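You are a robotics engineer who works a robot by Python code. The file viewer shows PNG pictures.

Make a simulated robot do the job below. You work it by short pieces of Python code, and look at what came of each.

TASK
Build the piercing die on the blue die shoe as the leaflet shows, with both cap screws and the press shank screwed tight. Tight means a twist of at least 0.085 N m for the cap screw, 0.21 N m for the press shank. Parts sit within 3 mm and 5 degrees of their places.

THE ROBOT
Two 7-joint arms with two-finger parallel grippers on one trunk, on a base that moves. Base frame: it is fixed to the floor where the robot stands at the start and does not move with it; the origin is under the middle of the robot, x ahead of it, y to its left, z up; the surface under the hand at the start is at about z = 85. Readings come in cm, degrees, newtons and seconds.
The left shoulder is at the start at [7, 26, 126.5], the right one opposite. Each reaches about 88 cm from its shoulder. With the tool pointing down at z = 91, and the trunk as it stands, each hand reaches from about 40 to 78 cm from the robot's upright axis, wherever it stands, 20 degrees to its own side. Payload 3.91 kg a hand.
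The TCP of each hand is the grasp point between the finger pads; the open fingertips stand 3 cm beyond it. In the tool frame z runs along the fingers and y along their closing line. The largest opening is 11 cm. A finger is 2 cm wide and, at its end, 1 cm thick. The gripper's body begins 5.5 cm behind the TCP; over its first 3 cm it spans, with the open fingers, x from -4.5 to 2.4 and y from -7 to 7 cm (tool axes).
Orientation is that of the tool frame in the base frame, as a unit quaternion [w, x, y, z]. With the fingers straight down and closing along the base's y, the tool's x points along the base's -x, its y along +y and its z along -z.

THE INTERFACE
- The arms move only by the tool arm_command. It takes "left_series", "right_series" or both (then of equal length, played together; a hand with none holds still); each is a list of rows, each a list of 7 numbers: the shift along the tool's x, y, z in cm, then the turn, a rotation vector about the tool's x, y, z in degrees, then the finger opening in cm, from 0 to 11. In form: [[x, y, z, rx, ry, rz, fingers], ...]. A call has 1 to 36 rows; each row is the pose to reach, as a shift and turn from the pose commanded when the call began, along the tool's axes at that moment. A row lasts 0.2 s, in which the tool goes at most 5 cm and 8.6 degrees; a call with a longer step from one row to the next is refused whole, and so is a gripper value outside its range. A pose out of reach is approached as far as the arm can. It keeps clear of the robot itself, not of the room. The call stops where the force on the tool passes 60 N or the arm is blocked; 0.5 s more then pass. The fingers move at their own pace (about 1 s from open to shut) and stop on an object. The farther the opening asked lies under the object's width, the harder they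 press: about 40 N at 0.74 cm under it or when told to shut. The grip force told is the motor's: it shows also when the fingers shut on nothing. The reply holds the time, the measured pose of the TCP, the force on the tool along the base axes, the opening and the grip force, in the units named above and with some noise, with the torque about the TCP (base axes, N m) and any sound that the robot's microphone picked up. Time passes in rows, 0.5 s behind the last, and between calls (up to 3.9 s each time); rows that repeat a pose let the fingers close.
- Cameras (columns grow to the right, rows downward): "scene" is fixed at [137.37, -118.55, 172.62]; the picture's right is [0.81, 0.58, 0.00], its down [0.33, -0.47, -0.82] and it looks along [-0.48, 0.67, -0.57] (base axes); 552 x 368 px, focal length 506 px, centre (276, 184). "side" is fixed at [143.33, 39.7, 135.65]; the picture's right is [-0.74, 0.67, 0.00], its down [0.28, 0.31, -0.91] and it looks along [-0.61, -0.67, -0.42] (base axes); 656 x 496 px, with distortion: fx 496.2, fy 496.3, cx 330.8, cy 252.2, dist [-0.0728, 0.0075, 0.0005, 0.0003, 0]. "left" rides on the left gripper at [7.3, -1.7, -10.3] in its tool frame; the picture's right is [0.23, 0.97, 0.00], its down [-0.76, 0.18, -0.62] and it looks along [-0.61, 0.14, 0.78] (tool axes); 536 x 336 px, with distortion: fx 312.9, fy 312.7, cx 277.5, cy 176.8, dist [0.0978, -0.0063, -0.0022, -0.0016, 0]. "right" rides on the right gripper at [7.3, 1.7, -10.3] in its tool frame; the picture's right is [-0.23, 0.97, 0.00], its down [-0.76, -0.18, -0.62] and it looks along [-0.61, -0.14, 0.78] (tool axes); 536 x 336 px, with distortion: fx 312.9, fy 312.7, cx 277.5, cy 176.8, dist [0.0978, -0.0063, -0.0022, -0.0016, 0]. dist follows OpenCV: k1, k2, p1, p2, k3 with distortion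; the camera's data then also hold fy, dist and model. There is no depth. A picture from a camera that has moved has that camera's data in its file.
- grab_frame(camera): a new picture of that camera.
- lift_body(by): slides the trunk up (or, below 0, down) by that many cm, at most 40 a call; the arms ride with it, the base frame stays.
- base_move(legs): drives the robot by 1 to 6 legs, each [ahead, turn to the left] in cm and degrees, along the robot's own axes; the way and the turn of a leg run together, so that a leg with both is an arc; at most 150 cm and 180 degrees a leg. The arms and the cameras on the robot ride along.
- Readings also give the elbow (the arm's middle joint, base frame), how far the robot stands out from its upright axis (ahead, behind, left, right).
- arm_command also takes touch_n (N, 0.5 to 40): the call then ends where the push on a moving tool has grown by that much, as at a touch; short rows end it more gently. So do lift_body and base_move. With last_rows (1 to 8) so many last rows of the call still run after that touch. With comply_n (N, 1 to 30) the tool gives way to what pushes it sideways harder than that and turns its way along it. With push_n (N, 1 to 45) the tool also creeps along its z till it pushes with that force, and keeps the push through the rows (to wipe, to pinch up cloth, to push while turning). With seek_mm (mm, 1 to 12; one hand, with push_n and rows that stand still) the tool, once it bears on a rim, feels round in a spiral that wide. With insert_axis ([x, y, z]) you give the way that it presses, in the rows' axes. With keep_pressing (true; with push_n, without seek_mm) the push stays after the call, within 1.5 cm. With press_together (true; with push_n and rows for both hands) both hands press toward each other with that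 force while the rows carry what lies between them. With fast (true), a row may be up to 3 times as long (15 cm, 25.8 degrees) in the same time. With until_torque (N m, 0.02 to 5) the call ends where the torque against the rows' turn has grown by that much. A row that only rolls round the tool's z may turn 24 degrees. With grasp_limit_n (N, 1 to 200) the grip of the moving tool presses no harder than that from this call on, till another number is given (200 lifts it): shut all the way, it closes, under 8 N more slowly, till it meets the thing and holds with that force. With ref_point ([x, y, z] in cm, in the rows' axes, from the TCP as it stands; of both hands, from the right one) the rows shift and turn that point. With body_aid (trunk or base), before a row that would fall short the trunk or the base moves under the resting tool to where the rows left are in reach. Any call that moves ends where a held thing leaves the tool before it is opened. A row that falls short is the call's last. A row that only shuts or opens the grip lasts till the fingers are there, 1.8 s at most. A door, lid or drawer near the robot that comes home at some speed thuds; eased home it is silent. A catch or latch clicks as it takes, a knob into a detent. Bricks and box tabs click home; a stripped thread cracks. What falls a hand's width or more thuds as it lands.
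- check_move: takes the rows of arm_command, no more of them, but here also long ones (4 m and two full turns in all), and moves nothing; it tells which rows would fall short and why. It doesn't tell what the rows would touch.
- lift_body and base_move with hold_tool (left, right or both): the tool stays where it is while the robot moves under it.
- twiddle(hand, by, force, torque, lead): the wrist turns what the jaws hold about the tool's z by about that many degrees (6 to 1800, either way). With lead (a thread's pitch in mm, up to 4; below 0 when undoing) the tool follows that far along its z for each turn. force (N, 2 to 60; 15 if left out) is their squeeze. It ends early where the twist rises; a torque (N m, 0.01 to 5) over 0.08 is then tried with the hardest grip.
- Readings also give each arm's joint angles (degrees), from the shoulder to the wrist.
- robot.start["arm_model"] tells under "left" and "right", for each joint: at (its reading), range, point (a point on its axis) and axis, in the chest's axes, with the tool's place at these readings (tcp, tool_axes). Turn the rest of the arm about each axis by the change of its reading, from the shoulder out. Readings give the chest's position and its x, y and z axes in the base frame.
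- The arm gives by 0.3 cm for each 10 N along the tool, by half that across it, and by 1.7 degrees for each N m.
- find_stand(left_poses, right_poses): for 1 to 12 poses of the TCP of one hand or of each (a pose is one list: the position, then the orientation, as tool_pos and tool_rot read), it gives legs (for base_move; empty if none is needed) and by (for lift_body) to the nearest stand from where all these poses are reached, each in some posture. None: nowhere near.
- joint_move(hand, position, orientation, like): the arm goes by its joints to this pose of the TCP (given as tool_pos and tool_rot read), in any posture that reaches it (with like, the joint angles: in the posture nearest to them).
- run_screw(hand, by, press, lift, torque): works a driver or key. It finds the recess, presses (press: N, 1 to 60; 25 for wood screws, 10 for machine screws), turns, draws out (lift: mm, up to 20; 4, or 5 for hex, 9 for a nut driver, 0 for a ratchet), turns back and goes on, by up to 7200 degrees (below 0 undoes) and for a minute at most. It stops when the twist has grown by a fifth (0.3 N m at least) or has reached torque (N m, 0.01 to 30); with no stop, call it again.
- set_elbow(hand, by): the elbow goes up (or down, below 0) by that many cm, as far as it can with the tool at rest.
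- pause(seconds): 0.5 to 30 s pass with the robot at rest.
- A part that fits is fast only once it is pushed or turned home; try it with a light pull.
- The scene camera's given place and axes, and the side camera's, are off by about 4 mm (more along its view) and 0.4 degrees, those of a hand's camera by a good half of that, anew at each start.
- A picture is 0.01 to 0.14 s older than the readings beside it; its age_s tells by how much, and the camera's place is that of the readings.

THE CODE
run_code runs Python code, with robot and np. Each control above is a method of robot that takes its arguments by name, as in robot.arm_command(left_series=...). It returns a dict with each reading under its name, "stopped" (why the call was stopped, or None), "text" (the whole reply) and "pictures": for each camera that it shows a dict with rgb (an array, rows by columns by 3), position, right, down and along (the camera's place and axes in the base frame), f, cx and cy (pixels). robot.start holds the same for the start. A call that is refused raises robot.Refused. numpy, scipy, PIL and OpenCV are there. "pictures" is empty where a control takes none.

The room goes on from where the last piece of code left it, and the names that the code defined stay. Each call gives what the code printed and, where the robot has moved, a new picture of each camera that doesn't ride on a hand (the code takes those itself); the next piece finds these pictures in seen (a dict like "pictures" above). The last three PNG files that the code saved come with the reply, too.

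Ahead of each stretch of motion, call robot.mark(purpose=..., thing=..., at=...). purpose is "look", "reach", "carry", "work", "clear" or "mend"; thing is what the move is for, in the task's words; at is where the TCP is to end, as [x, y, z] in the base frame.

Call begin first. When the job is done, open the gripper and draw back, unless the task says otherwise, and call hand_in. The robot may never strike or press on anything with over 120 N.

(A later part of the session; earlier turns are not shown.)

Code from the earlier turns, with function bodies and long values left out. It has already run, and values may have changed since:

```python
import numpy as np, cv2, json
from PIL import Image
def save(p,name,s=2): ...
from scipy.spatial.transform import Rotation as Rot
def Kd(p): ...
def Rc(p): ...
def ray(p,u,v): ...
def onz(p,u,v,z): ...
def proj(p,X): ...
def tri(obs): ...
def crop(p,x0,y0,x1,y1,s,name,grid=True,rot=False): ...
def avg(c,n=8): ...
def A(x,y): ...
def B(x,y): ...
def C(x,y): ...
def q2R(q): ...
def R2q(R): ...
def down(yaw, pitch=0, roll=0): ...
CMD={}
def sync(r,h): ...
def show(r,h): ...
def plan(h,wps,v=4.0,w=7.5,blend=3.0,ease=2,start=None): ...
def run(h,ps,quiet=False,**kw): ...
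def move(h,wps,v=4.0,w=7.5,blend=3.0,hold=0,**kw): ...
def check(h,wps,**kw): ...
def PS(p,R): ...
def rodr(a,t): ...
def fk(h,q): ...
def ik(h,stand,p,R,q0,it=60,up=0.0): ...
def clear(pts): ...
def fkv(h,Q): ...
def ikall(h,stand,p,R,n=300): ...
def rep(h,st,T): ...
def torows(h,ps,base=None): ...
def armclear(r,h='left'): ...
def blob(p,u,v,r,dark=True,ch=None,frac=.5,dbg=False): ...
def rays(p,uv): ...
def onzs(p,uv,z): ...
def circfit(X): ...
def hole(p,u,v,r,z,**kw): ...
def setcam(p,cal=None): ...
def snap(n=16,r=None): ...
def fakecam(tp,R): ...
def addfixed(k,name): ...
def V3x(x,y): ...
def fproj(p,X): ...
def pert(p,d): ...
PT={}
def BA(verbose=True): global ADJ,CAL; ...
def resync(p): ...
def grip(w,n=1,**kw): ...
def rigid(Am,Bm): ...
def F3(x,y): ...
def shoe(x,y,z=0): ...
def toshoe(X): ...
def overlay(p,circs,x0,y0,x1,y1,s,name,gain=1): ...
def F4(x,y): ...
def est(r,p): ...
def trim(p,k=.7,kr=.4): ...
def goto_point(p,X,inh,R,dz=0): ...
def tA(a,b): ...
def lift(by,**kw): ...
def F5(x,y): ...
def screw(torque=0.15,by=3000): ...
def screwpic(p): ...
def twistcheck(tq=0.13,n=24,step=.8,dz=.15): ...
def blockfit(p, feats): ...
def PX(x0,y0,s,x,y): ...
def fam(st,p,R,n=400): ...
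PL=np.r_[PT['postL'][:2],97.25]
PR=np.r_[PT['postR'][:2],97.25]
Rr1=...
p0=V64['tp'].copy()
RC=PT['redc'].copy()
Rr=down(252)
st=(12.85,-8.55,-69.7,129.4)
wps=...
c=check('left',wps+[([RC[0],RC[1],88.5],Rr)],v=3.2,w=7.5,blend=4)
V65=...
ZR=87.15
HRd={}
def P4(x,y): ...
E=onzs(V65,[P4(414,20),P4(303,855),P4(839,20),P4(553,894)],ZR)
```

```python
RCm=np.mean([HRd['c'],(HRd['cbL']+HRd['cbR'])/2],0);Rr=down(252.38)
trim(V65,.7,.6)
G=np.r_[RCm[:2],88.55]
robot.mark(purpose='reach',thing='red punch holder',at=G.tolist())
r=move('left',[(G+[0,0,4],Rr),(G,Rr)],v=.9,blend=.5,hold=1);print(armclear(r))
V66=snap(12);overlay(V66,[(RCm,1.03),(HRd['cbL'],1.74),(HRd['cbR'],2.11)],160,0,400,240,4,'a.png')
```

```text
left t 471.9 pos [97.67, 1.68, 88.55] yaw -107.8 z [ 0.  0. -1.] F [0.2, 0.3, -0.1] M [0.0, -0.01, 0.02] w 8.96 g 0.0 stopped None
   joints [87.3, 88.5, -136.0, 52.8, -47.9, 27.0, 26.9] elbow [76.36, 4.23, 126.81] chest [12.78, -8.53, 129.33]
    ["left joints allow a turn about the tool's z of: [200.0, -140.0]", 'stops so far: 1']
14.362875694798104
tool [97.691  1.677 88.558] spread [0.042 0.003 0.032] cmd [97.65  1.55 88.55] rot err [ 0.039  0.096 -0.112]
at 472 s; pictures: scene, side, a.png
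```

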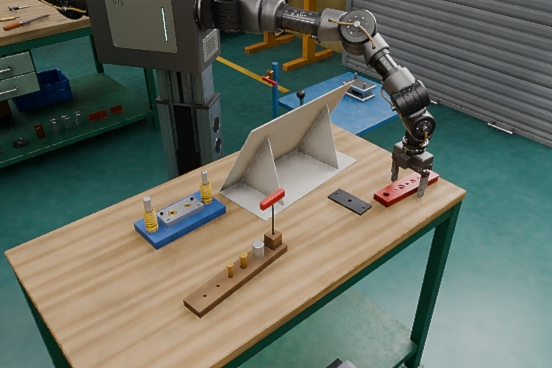

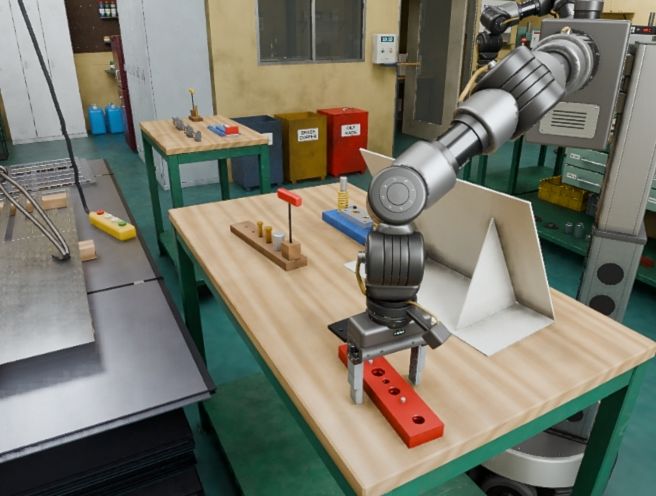

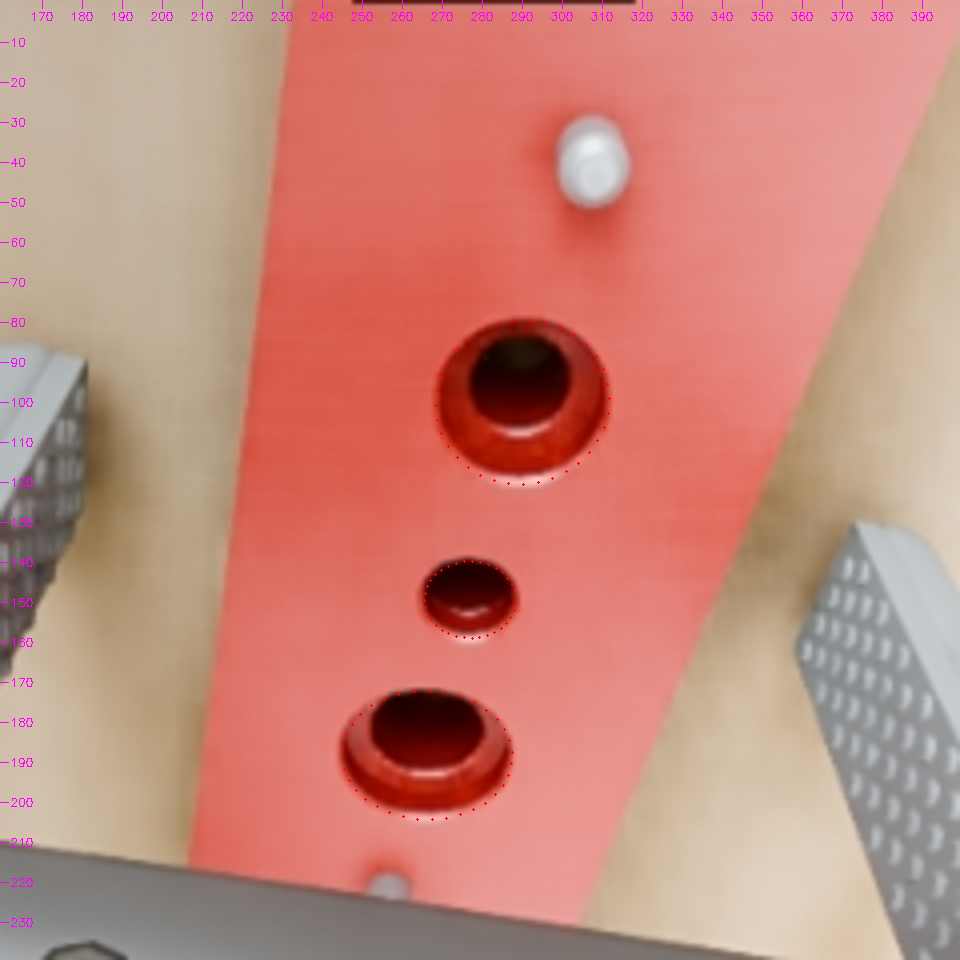

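```python
r=grip(0.)
def redpose(p,z=ZR):
    H={}
    for k,(u,v,r_) in {'c':(276.7,148.5,10.5),'cbL':(290,98.7,20),'cbR':(266,187,18)}.items():
        px,X,d,sd=hole(p,u,v,r_,z,ch=[0,1,0],frac=.6 if k[:2]=='cb' else .5);H[k]=X;print(k,px,'d %.2f sd %.3f'%(d,sd))
    return H
V67=snap(12);H=redpose(V67)
robot.mark(purpose='carry',thing='red punch holder',at=(G+[0,0,6]).tolist())
r=move('left',[(G+[0,0,6],Rr)],v=1.3,hold=1);print(armclear(r))
V68=snap(12);H2=redpose(V68,ZR+V68['tp'][2]-V67['tp'][2])
overlay(V68,[],160,0,400,240,4,'a.png')
D=avg('side',8);crop(D,320,280,470,460,6,'b.png')
```

```text
left t 473.0 pos [97.68, 1.67, 88.55] yaw -107.8 z [ 0.002  0.001 -1.   ] F [-1.1, -1.4, 0.3] M [0.05, 0.11, 0.0] w 5.4 g 39.6 stopped None
   joints [87.2, 88.5, -136.0, 52.8, -47.7, 27.0, 27.0] elbow [76.36, 4.23, 126.81] chest [12.77, -8.53, 129.33]
    ["left joints allow a turn about the tool's z of: [200.0, -140.0]", 'stops so far: 1']
tool [97.71   1.673 88.548] spread [0.038 0.004 0.031] cmd [97.65  1.55 88.55] rot err [ 0.037  0.01  -0.104]
c [276.729 148.598] d 1.04 sd 0.021
cbL [289.738  99.524] d 1.69 sd 0.020
cbR [265.88  188.462] d 2.00 sd 0.074
left t 475.5 pos [97.72, 1.58, 94.5] yaw -107.8 z [ 0.  0. -1.] F [0.2, 0.2, -6.7] M [0.01, 0.02, -0.02] w 5.4 g 40.1 stopped None
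   joints [96.7, 93.8, -120.2, 51.7, -71.0, 14.0, 12.4] elbow [75.26, 6.7, 127.93] chest [12.9, -8.57, 129.44]
    ["left joints allow a turn about the tool's z of: [180.0, -160.0]", 'stops so far: 1']
16.1843173927221
tool [97.722  1.598 94.51 ] spread [0.026 0.028 0.109] cmd [97.65  1.55 94.55] rot err [ 0.027  0.112 -0.108]
c [276.693 148.633] d 1.04 sd 0.022
cbL [289.687  99.529] d 1.71 sd 0.022
cbR [265.792 188.756] d 1.99 sd 0.071
at 476 s; pictures: scene, side, a.png, b.png
```

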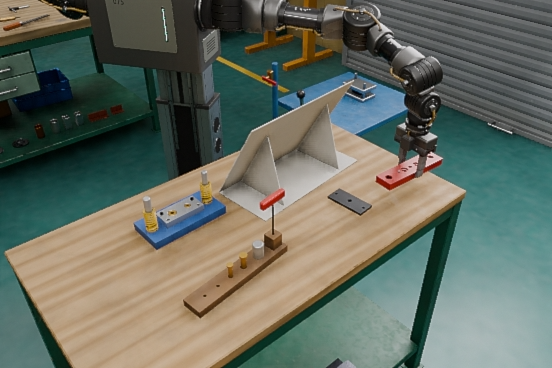

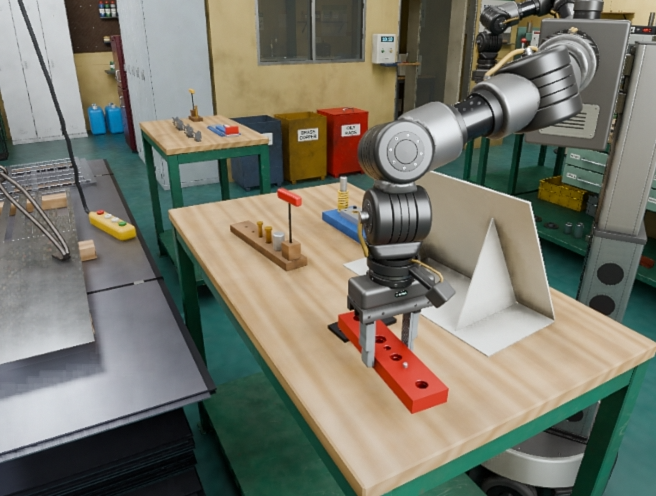

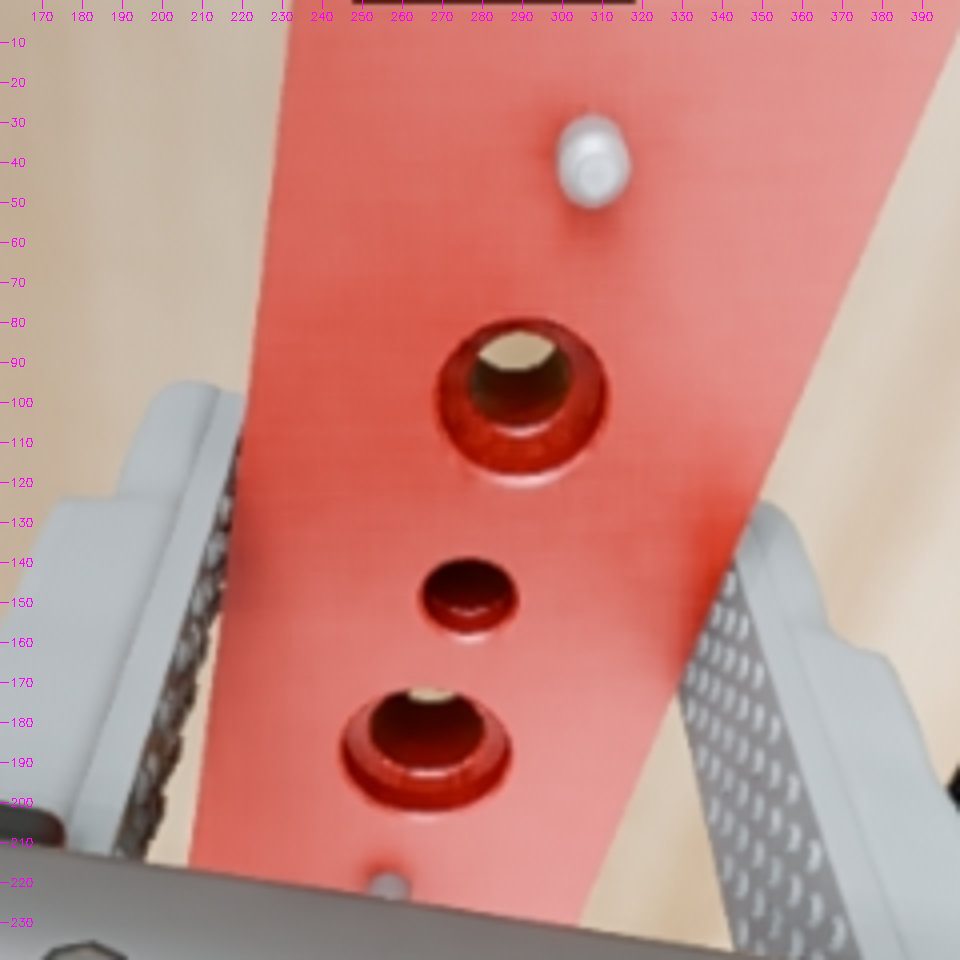

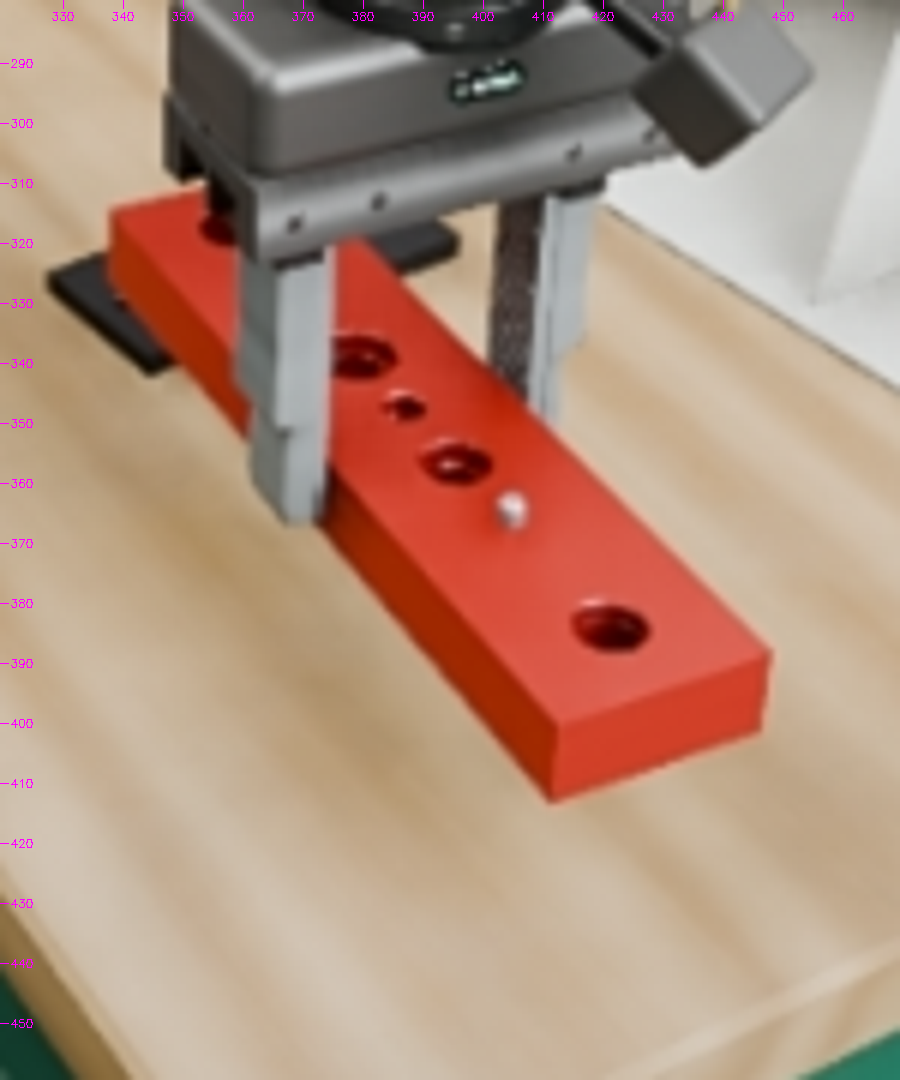

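```python
import inspect
ps=avg('scene',4);pd=avg('side',4)
Image.fromarray(np.clip(ps['rgb'],0,255).astype(np.uint8)).resize((1104,736),Image.BICUBIC).save('a.png')
Image.fromarray(np.clip(pd['rgb'],0,255).astype(np.uint8)).resize((1312,992),Image.BICUBIC).save('b.png')
V69=snap(12)
Image.fromarray(np.clip(V69['rgb'],0,255).astype(np.uint8)).resize((1072,672),Image.BICUBIC).save('c.png')
Rp=down(258.17)
PM=(PL+PR)/2;print(PM)
wps=[([96.6,-11,96.5],down(253)),([93,-27,103.5],down(254)),([86,-41,109.5],down(256)),([77,-49.5,109.5],down(257)),([64,-50.5,106],Rp),([PM[0],PM[1],103.5],Rp)]
c=check('left',wps,v=3.5,blend=5)
```

```text
tool [97.722  1.598 94.51 ] spread [0.026 0.028 0.109] cmd [97.65  1.55 94.55] rot err [ 0.027  0.112 -0.108]
[ 53.944 -47.623  97.25 ]
every row is in reach
at 476 s; pictures: scene, side, a.png, b.png, c.png
```

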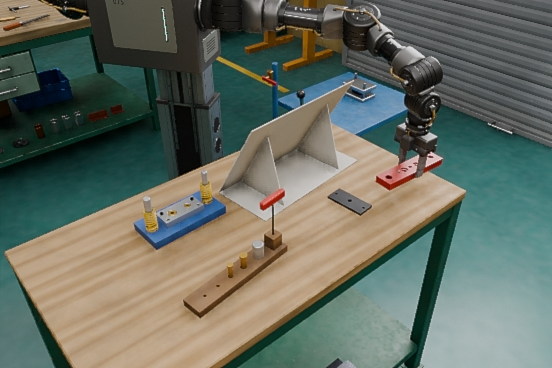

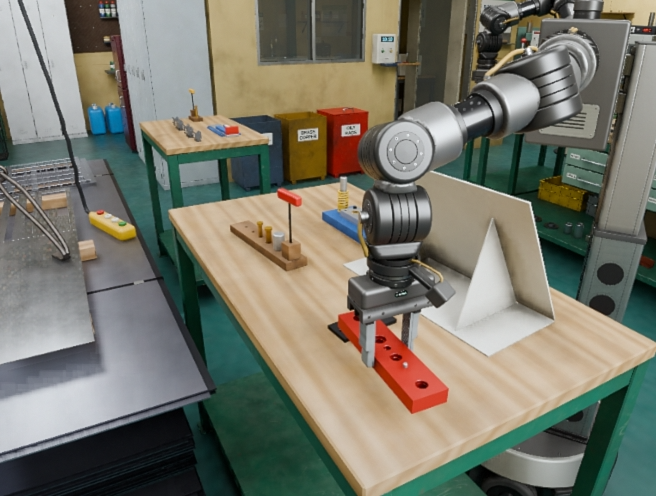

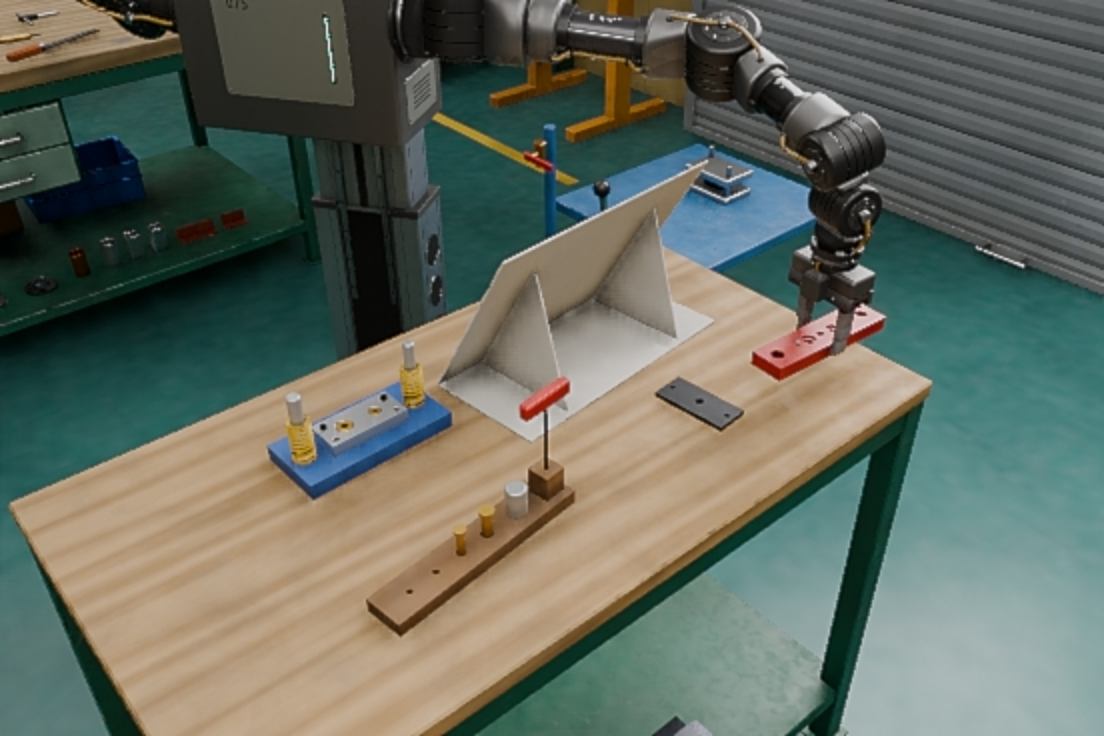

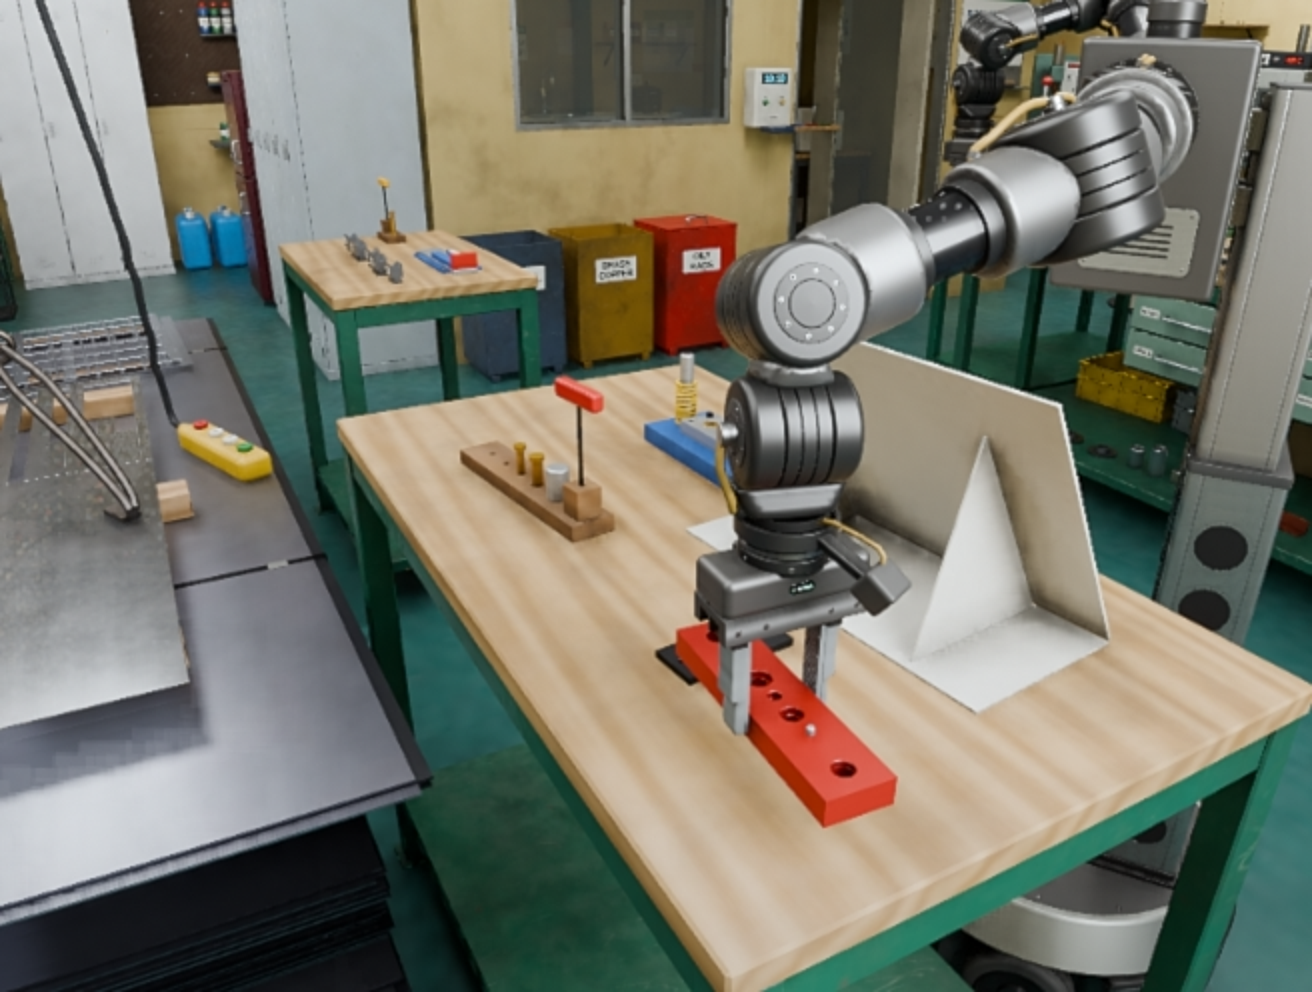

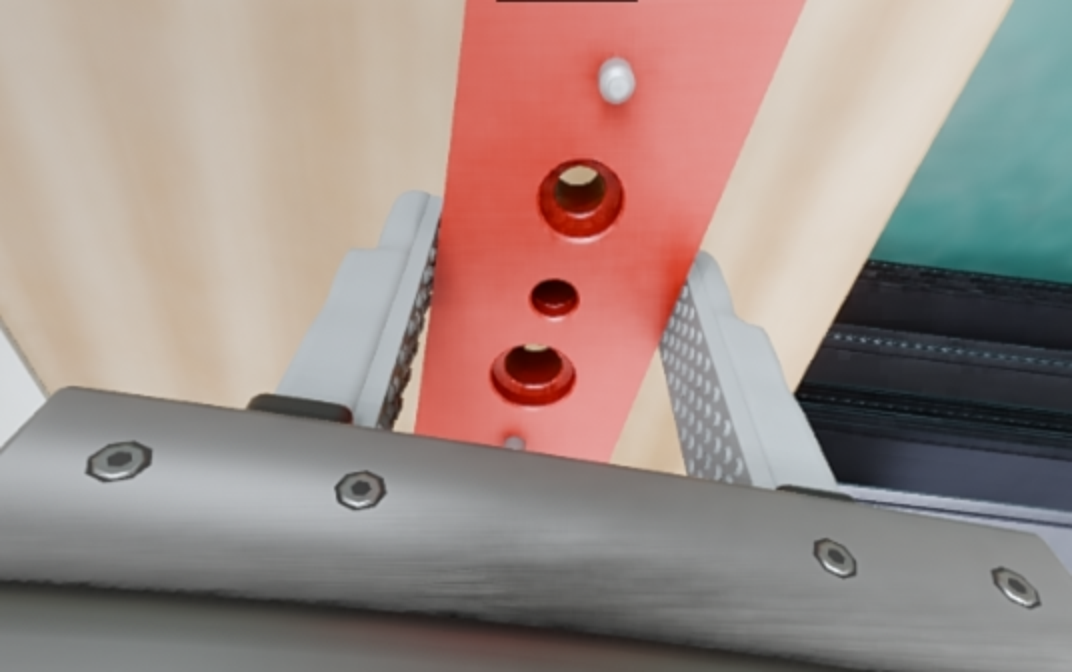

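```python
wps=[([96.6,-11,96.5],down(253)),([93,-27,103.5],down(254)),([86,-41,109.5],down(256)),([77,-49.8,109.5],down(257)),([64,-50.5,106],Rp),([PM[0]+0.02,PM[1]+0.1,103.0],Rp)]
c=check('left',wps,v=3.2,blend=5)
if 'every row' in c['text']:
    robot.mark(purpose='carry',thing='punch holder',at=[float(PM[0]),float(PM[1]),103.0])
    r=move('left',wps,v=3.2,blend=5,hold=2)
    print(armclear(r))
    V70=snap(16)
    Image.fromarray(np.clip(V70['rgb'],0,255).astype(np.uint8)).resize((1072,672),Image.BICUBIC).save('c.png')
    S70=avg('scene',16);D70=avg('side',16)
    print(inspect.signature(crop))
```

```text
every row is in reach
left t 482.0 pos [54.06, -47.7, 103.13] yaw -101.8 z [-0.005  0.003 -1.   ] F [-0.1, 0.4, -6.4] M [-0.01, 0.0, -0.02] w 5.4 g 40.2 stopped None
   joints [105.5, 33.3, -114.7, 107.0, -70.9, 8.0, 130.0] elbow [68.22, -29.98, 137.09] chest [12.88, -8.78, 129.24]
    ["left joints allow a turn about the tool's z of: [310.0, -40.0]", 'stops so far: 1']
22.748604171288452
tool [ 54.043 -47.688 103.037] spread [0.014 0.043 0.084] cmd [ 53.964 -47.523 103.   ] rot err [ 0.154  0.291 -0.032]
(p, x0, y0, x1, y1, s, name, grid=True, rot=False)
at 482 s; pictures: scene, side, c.png
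```

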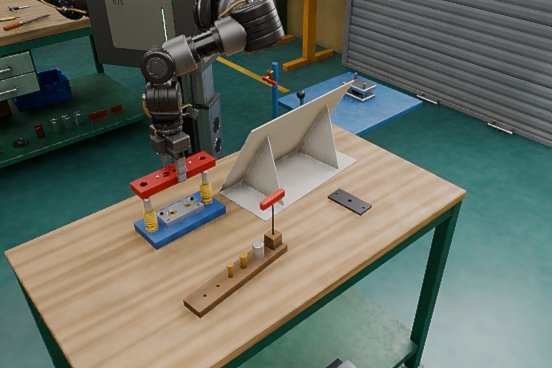

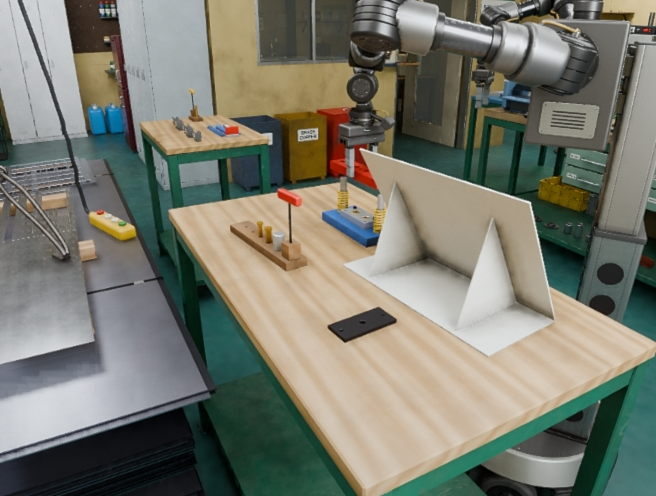

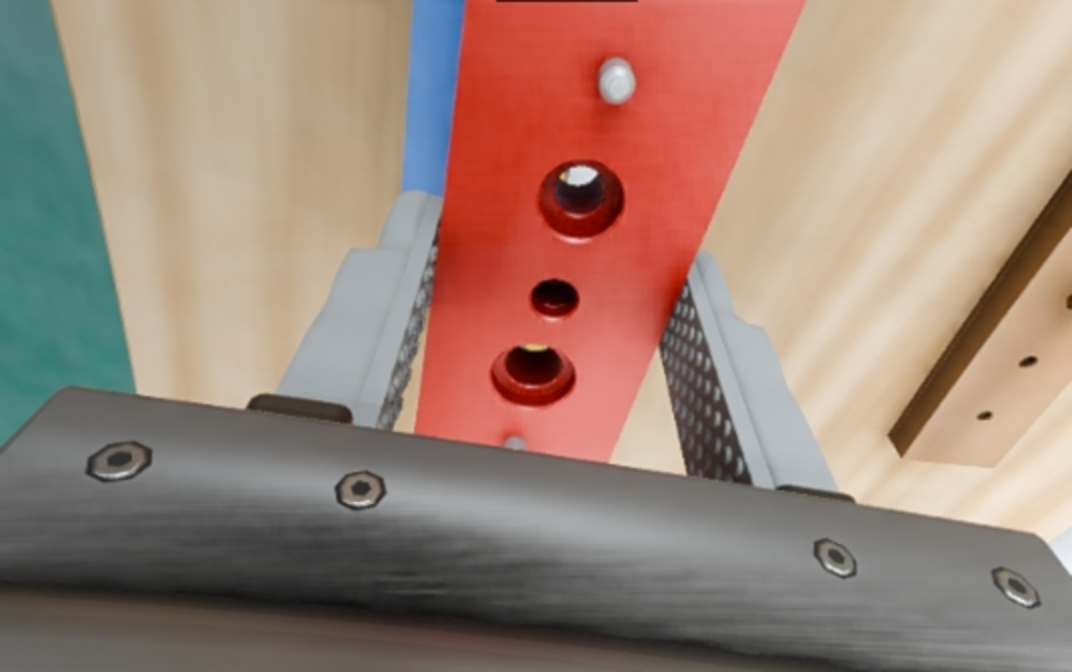

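```python
print({k:np.round(v,2) for k,v in PT.items()})
def t2w(p,X): return p['tp']+p['tR'].apply(X)
def w2t(p,X): return p['tR'].inv().apply(np.asarray(X)-p['tp'])
HT={k:w2t(V67,v) for k,v in H.items()};print(HT)
for k,(u,v,r_) in dict(c=(276.7,148.6,16),cbL=(289.7,99.5,26),cbR=(265.8,188.6,26)).items():
    print(k,proj(V70,t2w(V70,HT[k])))
hc=t2w(V70,HT['c']);ax=V70['tR'].apply([1,0,0]);print('centre',hc,toshoe(hc),toshoe(hc+8.82*ax),toshoe(hc-8.82*ax))
print(toshoe(PL),toshoe(PR))
def withcam(p,A):
    q=dict(A);q['rgb']=p['rgb'];return q
S=withcam(S70,ADJ['S0']);D=withcam(D70,ADJ['D0'])
cs=[(hc+8.82*ax,1.65),(hc-8.82*ax,1.95),(PL,1.6),(PR,1.9)]
overlay(S,cs,120,140,230,220,10,'a.png')
overlay(D,cs,315,145,400,225,10,'b.png')
crop(V70,430,130,536,250,8,'c.png')
```

```text
{'b1': array([ 91.36, -53.18,  86.7 ]), 'bigR': array([ 53.47, -49.93,  87.33]), 'blc': array([ 87.25, -13.67,  85.74]), 'blh1': array([ 82.44, -12.92,  85.74]), 'blh2': array([ 91.99, -14.36,  85.74]), 'dbig': array([ 90.02, -26.21,  86.67]), 'dh1': array([ 87.27, -27.32,  86.67]), 'dh2': array([ 87.97, -24.43,  86.68]), 'dh3': array([ 96.6 , -29.53,  86.68]), 'dh4': array([ 97.28, -26.62,  86.67]), 'dowL': array([ 56.61, -43.22,  88.48]), 'dowR': array([ 54.65, -52.61,  88.49]), 'dsm': array([ 94.66, -27.32,  86.67]), 'keyblk': array([ 81.23, -42.55,  90.51]), 'pL': array([ 80.05, -52.9 ,  90.74]), 'pS': array([ 79.62, -57.19,  90.69]), 'postL': array([ 55.74, -38.99,  97.17]), 'postR': array([ 52.15, -56.26,  97.18]), 'redL': array([100.52,  10.11,  87.14]), 'redR': array([95.09, -6.75, 87.14]), 'redc': array([97.81,  1.65, 87.14]), 's1': array([ 78.72, -65.17,  88.29]), 's2': array([ 79.18, -61.19,  88.29]), 'scrL': array([ 53.68, -42.62,  87.33]), 'scrR': array([ 51.7 , -51.99,  87.33]), 'shank':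 array([ 80.67, -47.89,  90.82]), 'shoeBL': array([ 61.65, -37.77,  87.33]), 'shoeBR': array([ 57.05, -59.61,  87.33]), 'shoeFL': array([ 50.8 , -35.56,  87.33]), 'shoeFR': array([ 46.31, -57.37,  87.33]), 'smL': array([ 54.45, -45.23,  87.33]), 'dh1b': array([ 86.69, -29.  ,  86.67]), 'dh2b': array([ 87.53, -26.14,  86.67]), 'dh3b': array([ 95.83, -31.67,  86.67]), 'dh4b': array([ 96.67, -28.81,  86.67]), 'ktip': array([ 81.2 , -42.49,  94.42]), 'kBR': array([ 55.47, -53.91,  89.1 ]), 'kFL': array([ 52.4 , -41.23,  89.1 ]), 'kFR': array([ 49.96, -52.77,  89.1 ])}
{'c': array([-0.074, -0.026,  1.398]), 'cbL': array([ 2.317, -0.037,  1.4  ]), 'cbR': array([-2.494, -0.025,  1.397])}
c [[276.729 148.598]]
cbL [[289.738  99.524]]
cbR [[265.88  188.462]]
centre [ 53.996 -47.752 101.639] [[ 0.106 -0.164 14.199]] [[ 0.111  8.656 14.213]] [[ 0.102 -8.984 14.185]]
[[0.013 8.771 9.81 ]] [[ 0.046 -8.867  9.81 ]]
at 482 s; pictures: a.png, b.png, c.png
```

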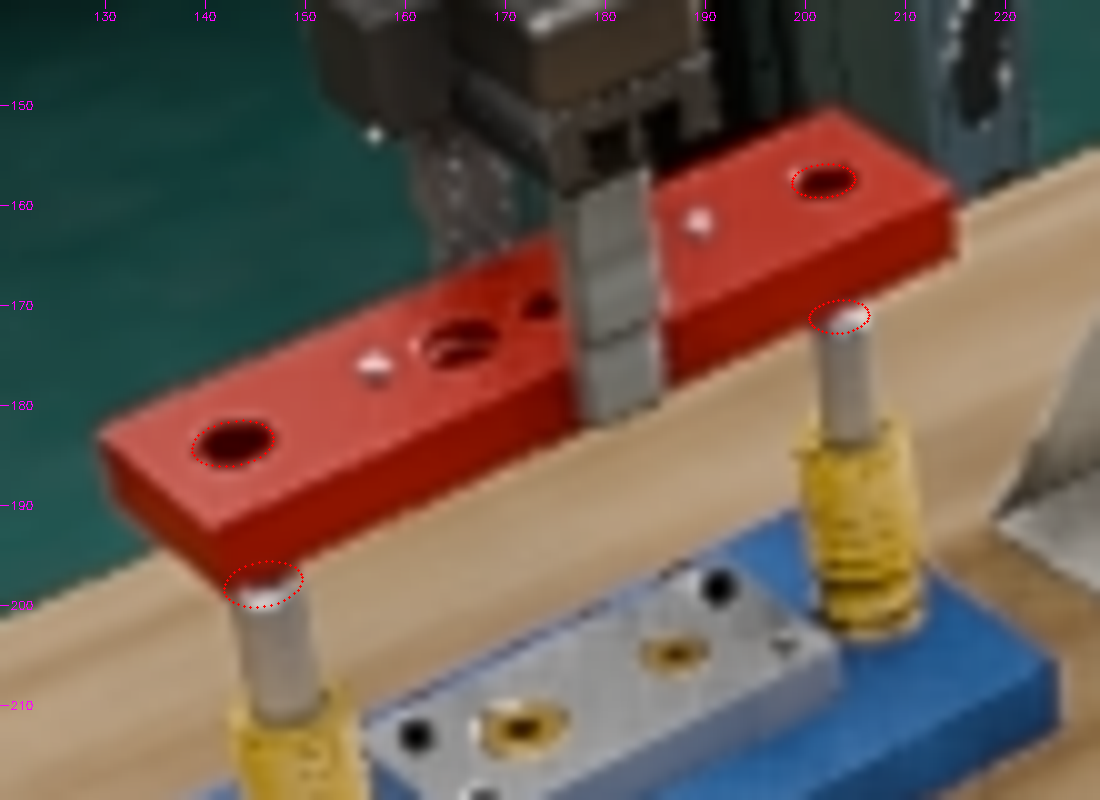

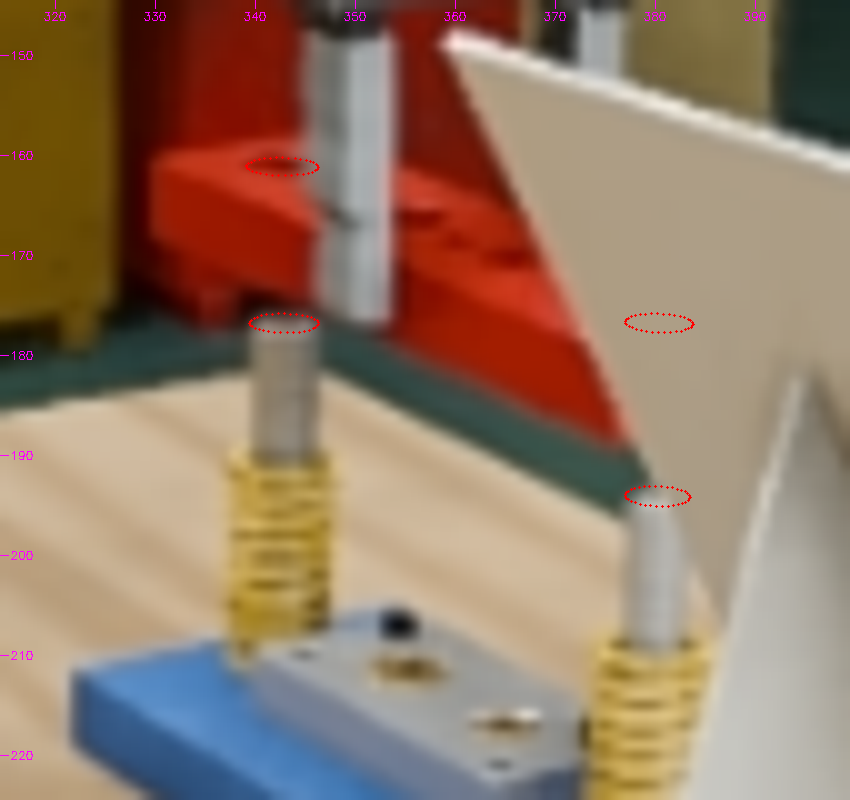

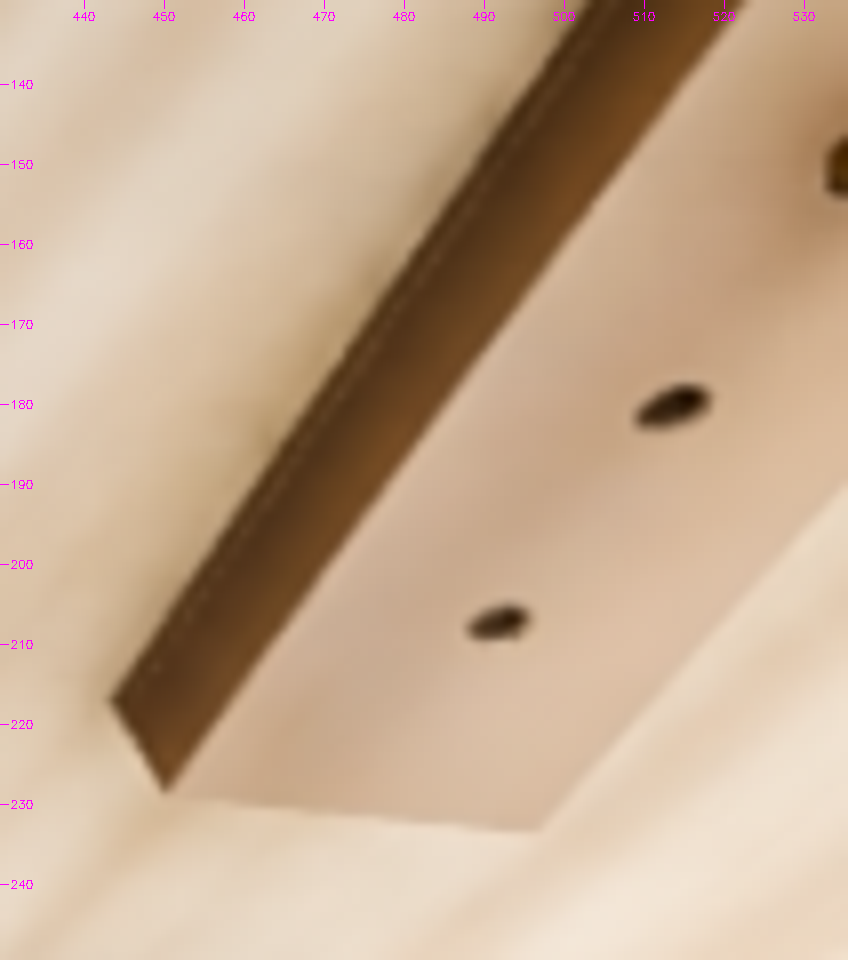

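```python
print(onz(V70,491.8,207.3,86.6),onz(V70,513.7,180.3,86.6))
err=PM[:2]-hc[:2];print(err)
Rc=Rot.from_rotvec(-0.6*(V70['tR']*Rp.inv()).as_rotvec())*Rp
c0=CMD['left'][0].copy()
tgt=np.r_[c0[:2]+0.8*err,101.1]
robot.mark(purpose='carry',thing='punch holder',at=[float(PM[0]),float(PM[1]),96.9])
r=move('left',[(tgt,Rc)],v=0.7,hold=2,touch_n=5)
V71=snap(12)
hc=t2w(V71,HT['c']);ax=V71['tR'].apply([1,0,0]);print('centre',hc,toshoe(hc),toshoe(hc+8.82*ax),toshoe(hc-8.82*ax))
S=withcam(avg('scene',16),ADJ['S0']);D=withcam(avg('side',16),ADJ['D0'])
cs=[(hc+8.82*ax,1.65),(hc-8.82*ax,1.95)]
overlay(S,cs,120,140,230,220,10,'a.png')
overlay(D,cs,315,145,400,225,10,'b.png')
```

```text
[ 78.829 -65.357  86.6  ] [ 79.285 -61.38   86.6  ]
[-0.052  0.129]
left t 484.1 pos [53.98, -47.67, 101.16] yaw -101.8 z [-0.005  0.003 -1.   ] F [0.7, -0.3, -6.6] M [-0.03, 0.01, -0.01] w 5.4 g 40.1 stopped None
   joints [103.2, 33.2, -115.1, 106.3, -69.8, 5.8, 129.6] elbow [68.01, -30.16, 135.55] chest [12.85, -8.79, 129.24]
    ["left joints allow a turn about the tool's z of: [310.0, -40.0]", 'stops so far: 1']
Traceback (most recent call last):
  File "code99", line 8, in <module>
    V71=snap(12)
  File "code17", line 15, in snap
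    p=avg('left',n);p['tp'],p['tR'],e=est(r or LAST[0],p);p['raw']=e
                                      ~~~^^^^^^^^^^^^^^^^
  File "code37", line 3, in est
    R1=Rot.from_matrix(Rc(p)@MR0.T); M=np.array(r['chest axes']).T; f=fk('left',r['left_joint angles'])
                       ~~^^^
TypeError: 'scipy.spatial.transform._rotation.Rotation' object is not callable
at 484 s; pictures: scene, side
```

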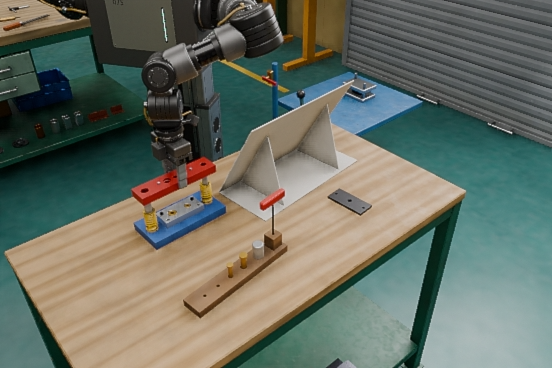

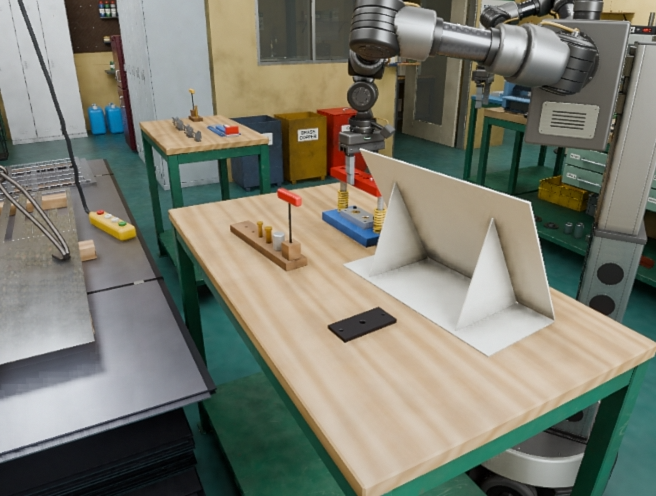

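```python
import linecache,re
Rcmd=Rc
L=linecache.cache['code2'][2]
i=[j for j,l in enumerate(L) if l.startswith('def Rc')][0]
j=i+1
while L[j].startswith(' '): j+=1
src=''.join(x if x.endswith('\n') else x+'\n' for x in L[i:j]);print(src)
exec(src,globals())
V71=snap(12)
hc=t2w(V71,HT['c']);ax=V71['tR'].apply([1,0,0]);print('centre',hc,toshoe(hc),toshoe(hc+8.82*ax),toshoe(hc-8.82*ax))
Sx=withcam(avg('scene',16),ADJ['S0']);Dx=withcam(avg('side',16),ADJ['D0'])
cs=[(hc+8.82*ax,1.65),(hc-8.82*ax,1.95)]
overlay(Sx,cs,120,140,230,220,10,'a.png')
overlay(Dx,cs,315,145,400,225,10,'b.png')
```

```text
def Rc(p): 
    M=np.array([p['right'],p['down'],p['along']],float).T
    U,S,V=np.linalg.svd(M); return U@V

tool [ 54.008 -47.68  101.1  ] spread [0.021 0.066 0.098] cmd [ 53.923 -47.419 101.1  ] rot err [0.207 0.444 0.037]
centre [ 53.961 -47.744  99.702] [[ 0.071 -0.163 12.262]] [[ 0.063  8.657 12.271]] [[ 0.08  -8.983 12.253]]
at 484 s; pictures: a.png, b.png
```

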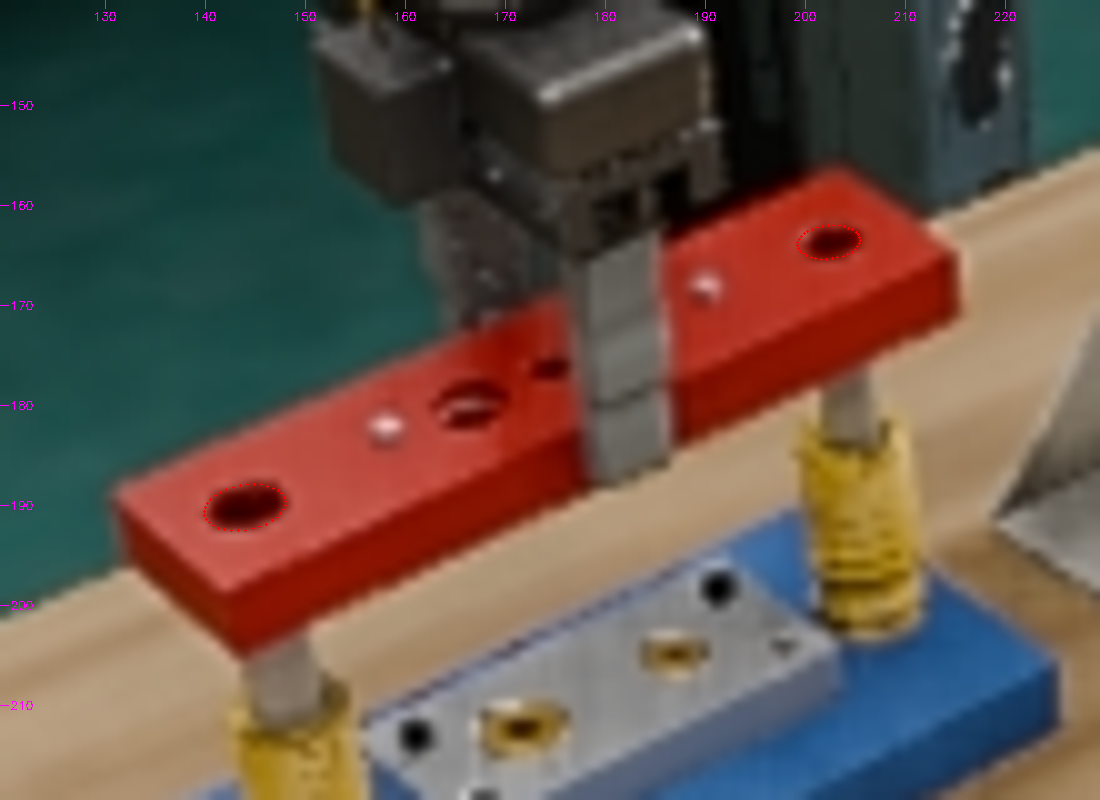

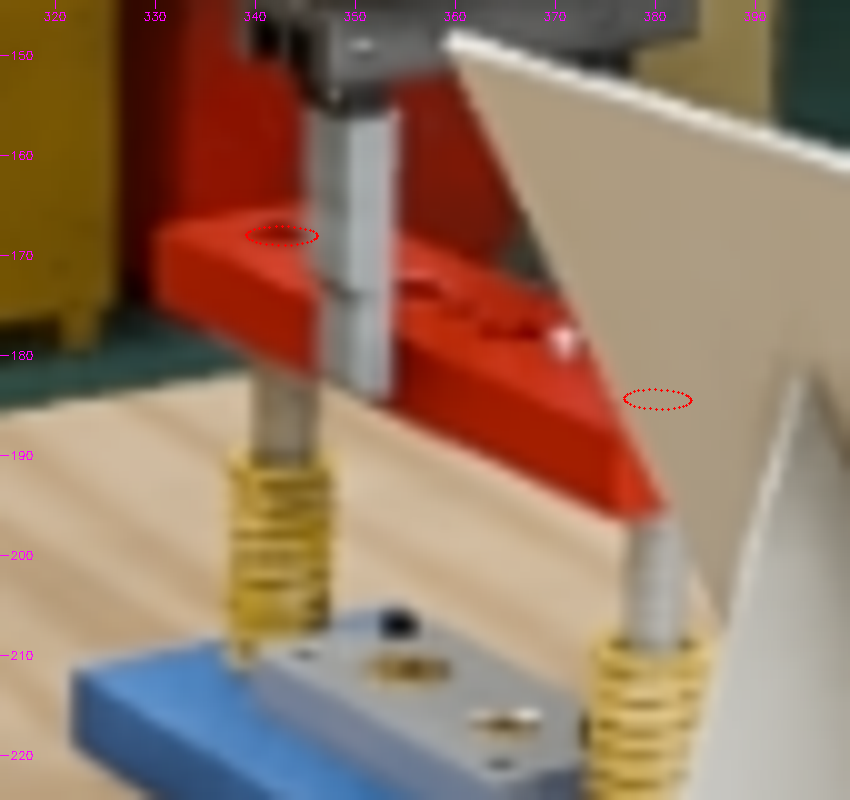

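```python
c0=CMD['left'][0].copy()
a1=np.r_[c0[:2]+[-0.01,0.07],100.85]
r=move('left',[(a1,Rcmd),(np.r_[a1[:2],99.6],Rcmd)],v=0.25,blend=0.1,hold=1,touch_n=6)
V72=snap(12)
hc=t2w(V72,HT['c']);ax=V72['tR'].apply([1,0,0]);print('centre',hc,toshoe(hc),toshoe(hc+8.82*ax),toshoe(hc-8.82*ax))
Sx=withcam(avg('scene',16),ADJ['S0'])
overlay(Sx,[(hc+8.82*ax,1.65),(hc-8.82*ax,1.95)],120,140,230,220,10,'a.png')
```

```text
left t 485.9 pos [53.96, -47.43, 100.53] yaw -101.8 z [-0.001  0.007 -1.   ] F [-0.5, 0.0, -6.9] M [-0.03, 0.0, -0.03] w 5.4 g 39.6 stopped stopped in row 6 (left hand): the force on the tool changed by as much as was asked; the commanded pose now lies on the row's line, as far along as the tool got
   joints [102.4, 33.1, -115.1, 106.2, -69.7, 5.2, 129.7] elbow [68.25, -30.37, 135.21] chest [12.8, -8.63, 129.29]
    ["left joints allow a turn about the tool's z of: [310.0, -40.0]", 'stops so far: 1', "stopped in row 6 (left hand): the force on the tool changed by as much as was asked; the commanded pose now lies on the row's line, as far along as the tool got"]
tool [ 53.938 -47.495 100.497] spread [0.018 0.058 0.13 ] cmd [ 53.96 -47.43 100.53] rot err [-0.138  0.05   0.04 ]
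centre [ 53.895 -47.556  99.098] [[-0.032  0.007 11.658]] [[-0.048  8.827 11.697]] [[-0.016 -8.812 11.62 ]]
at 486 s; pictures: scene, side, a.png
```

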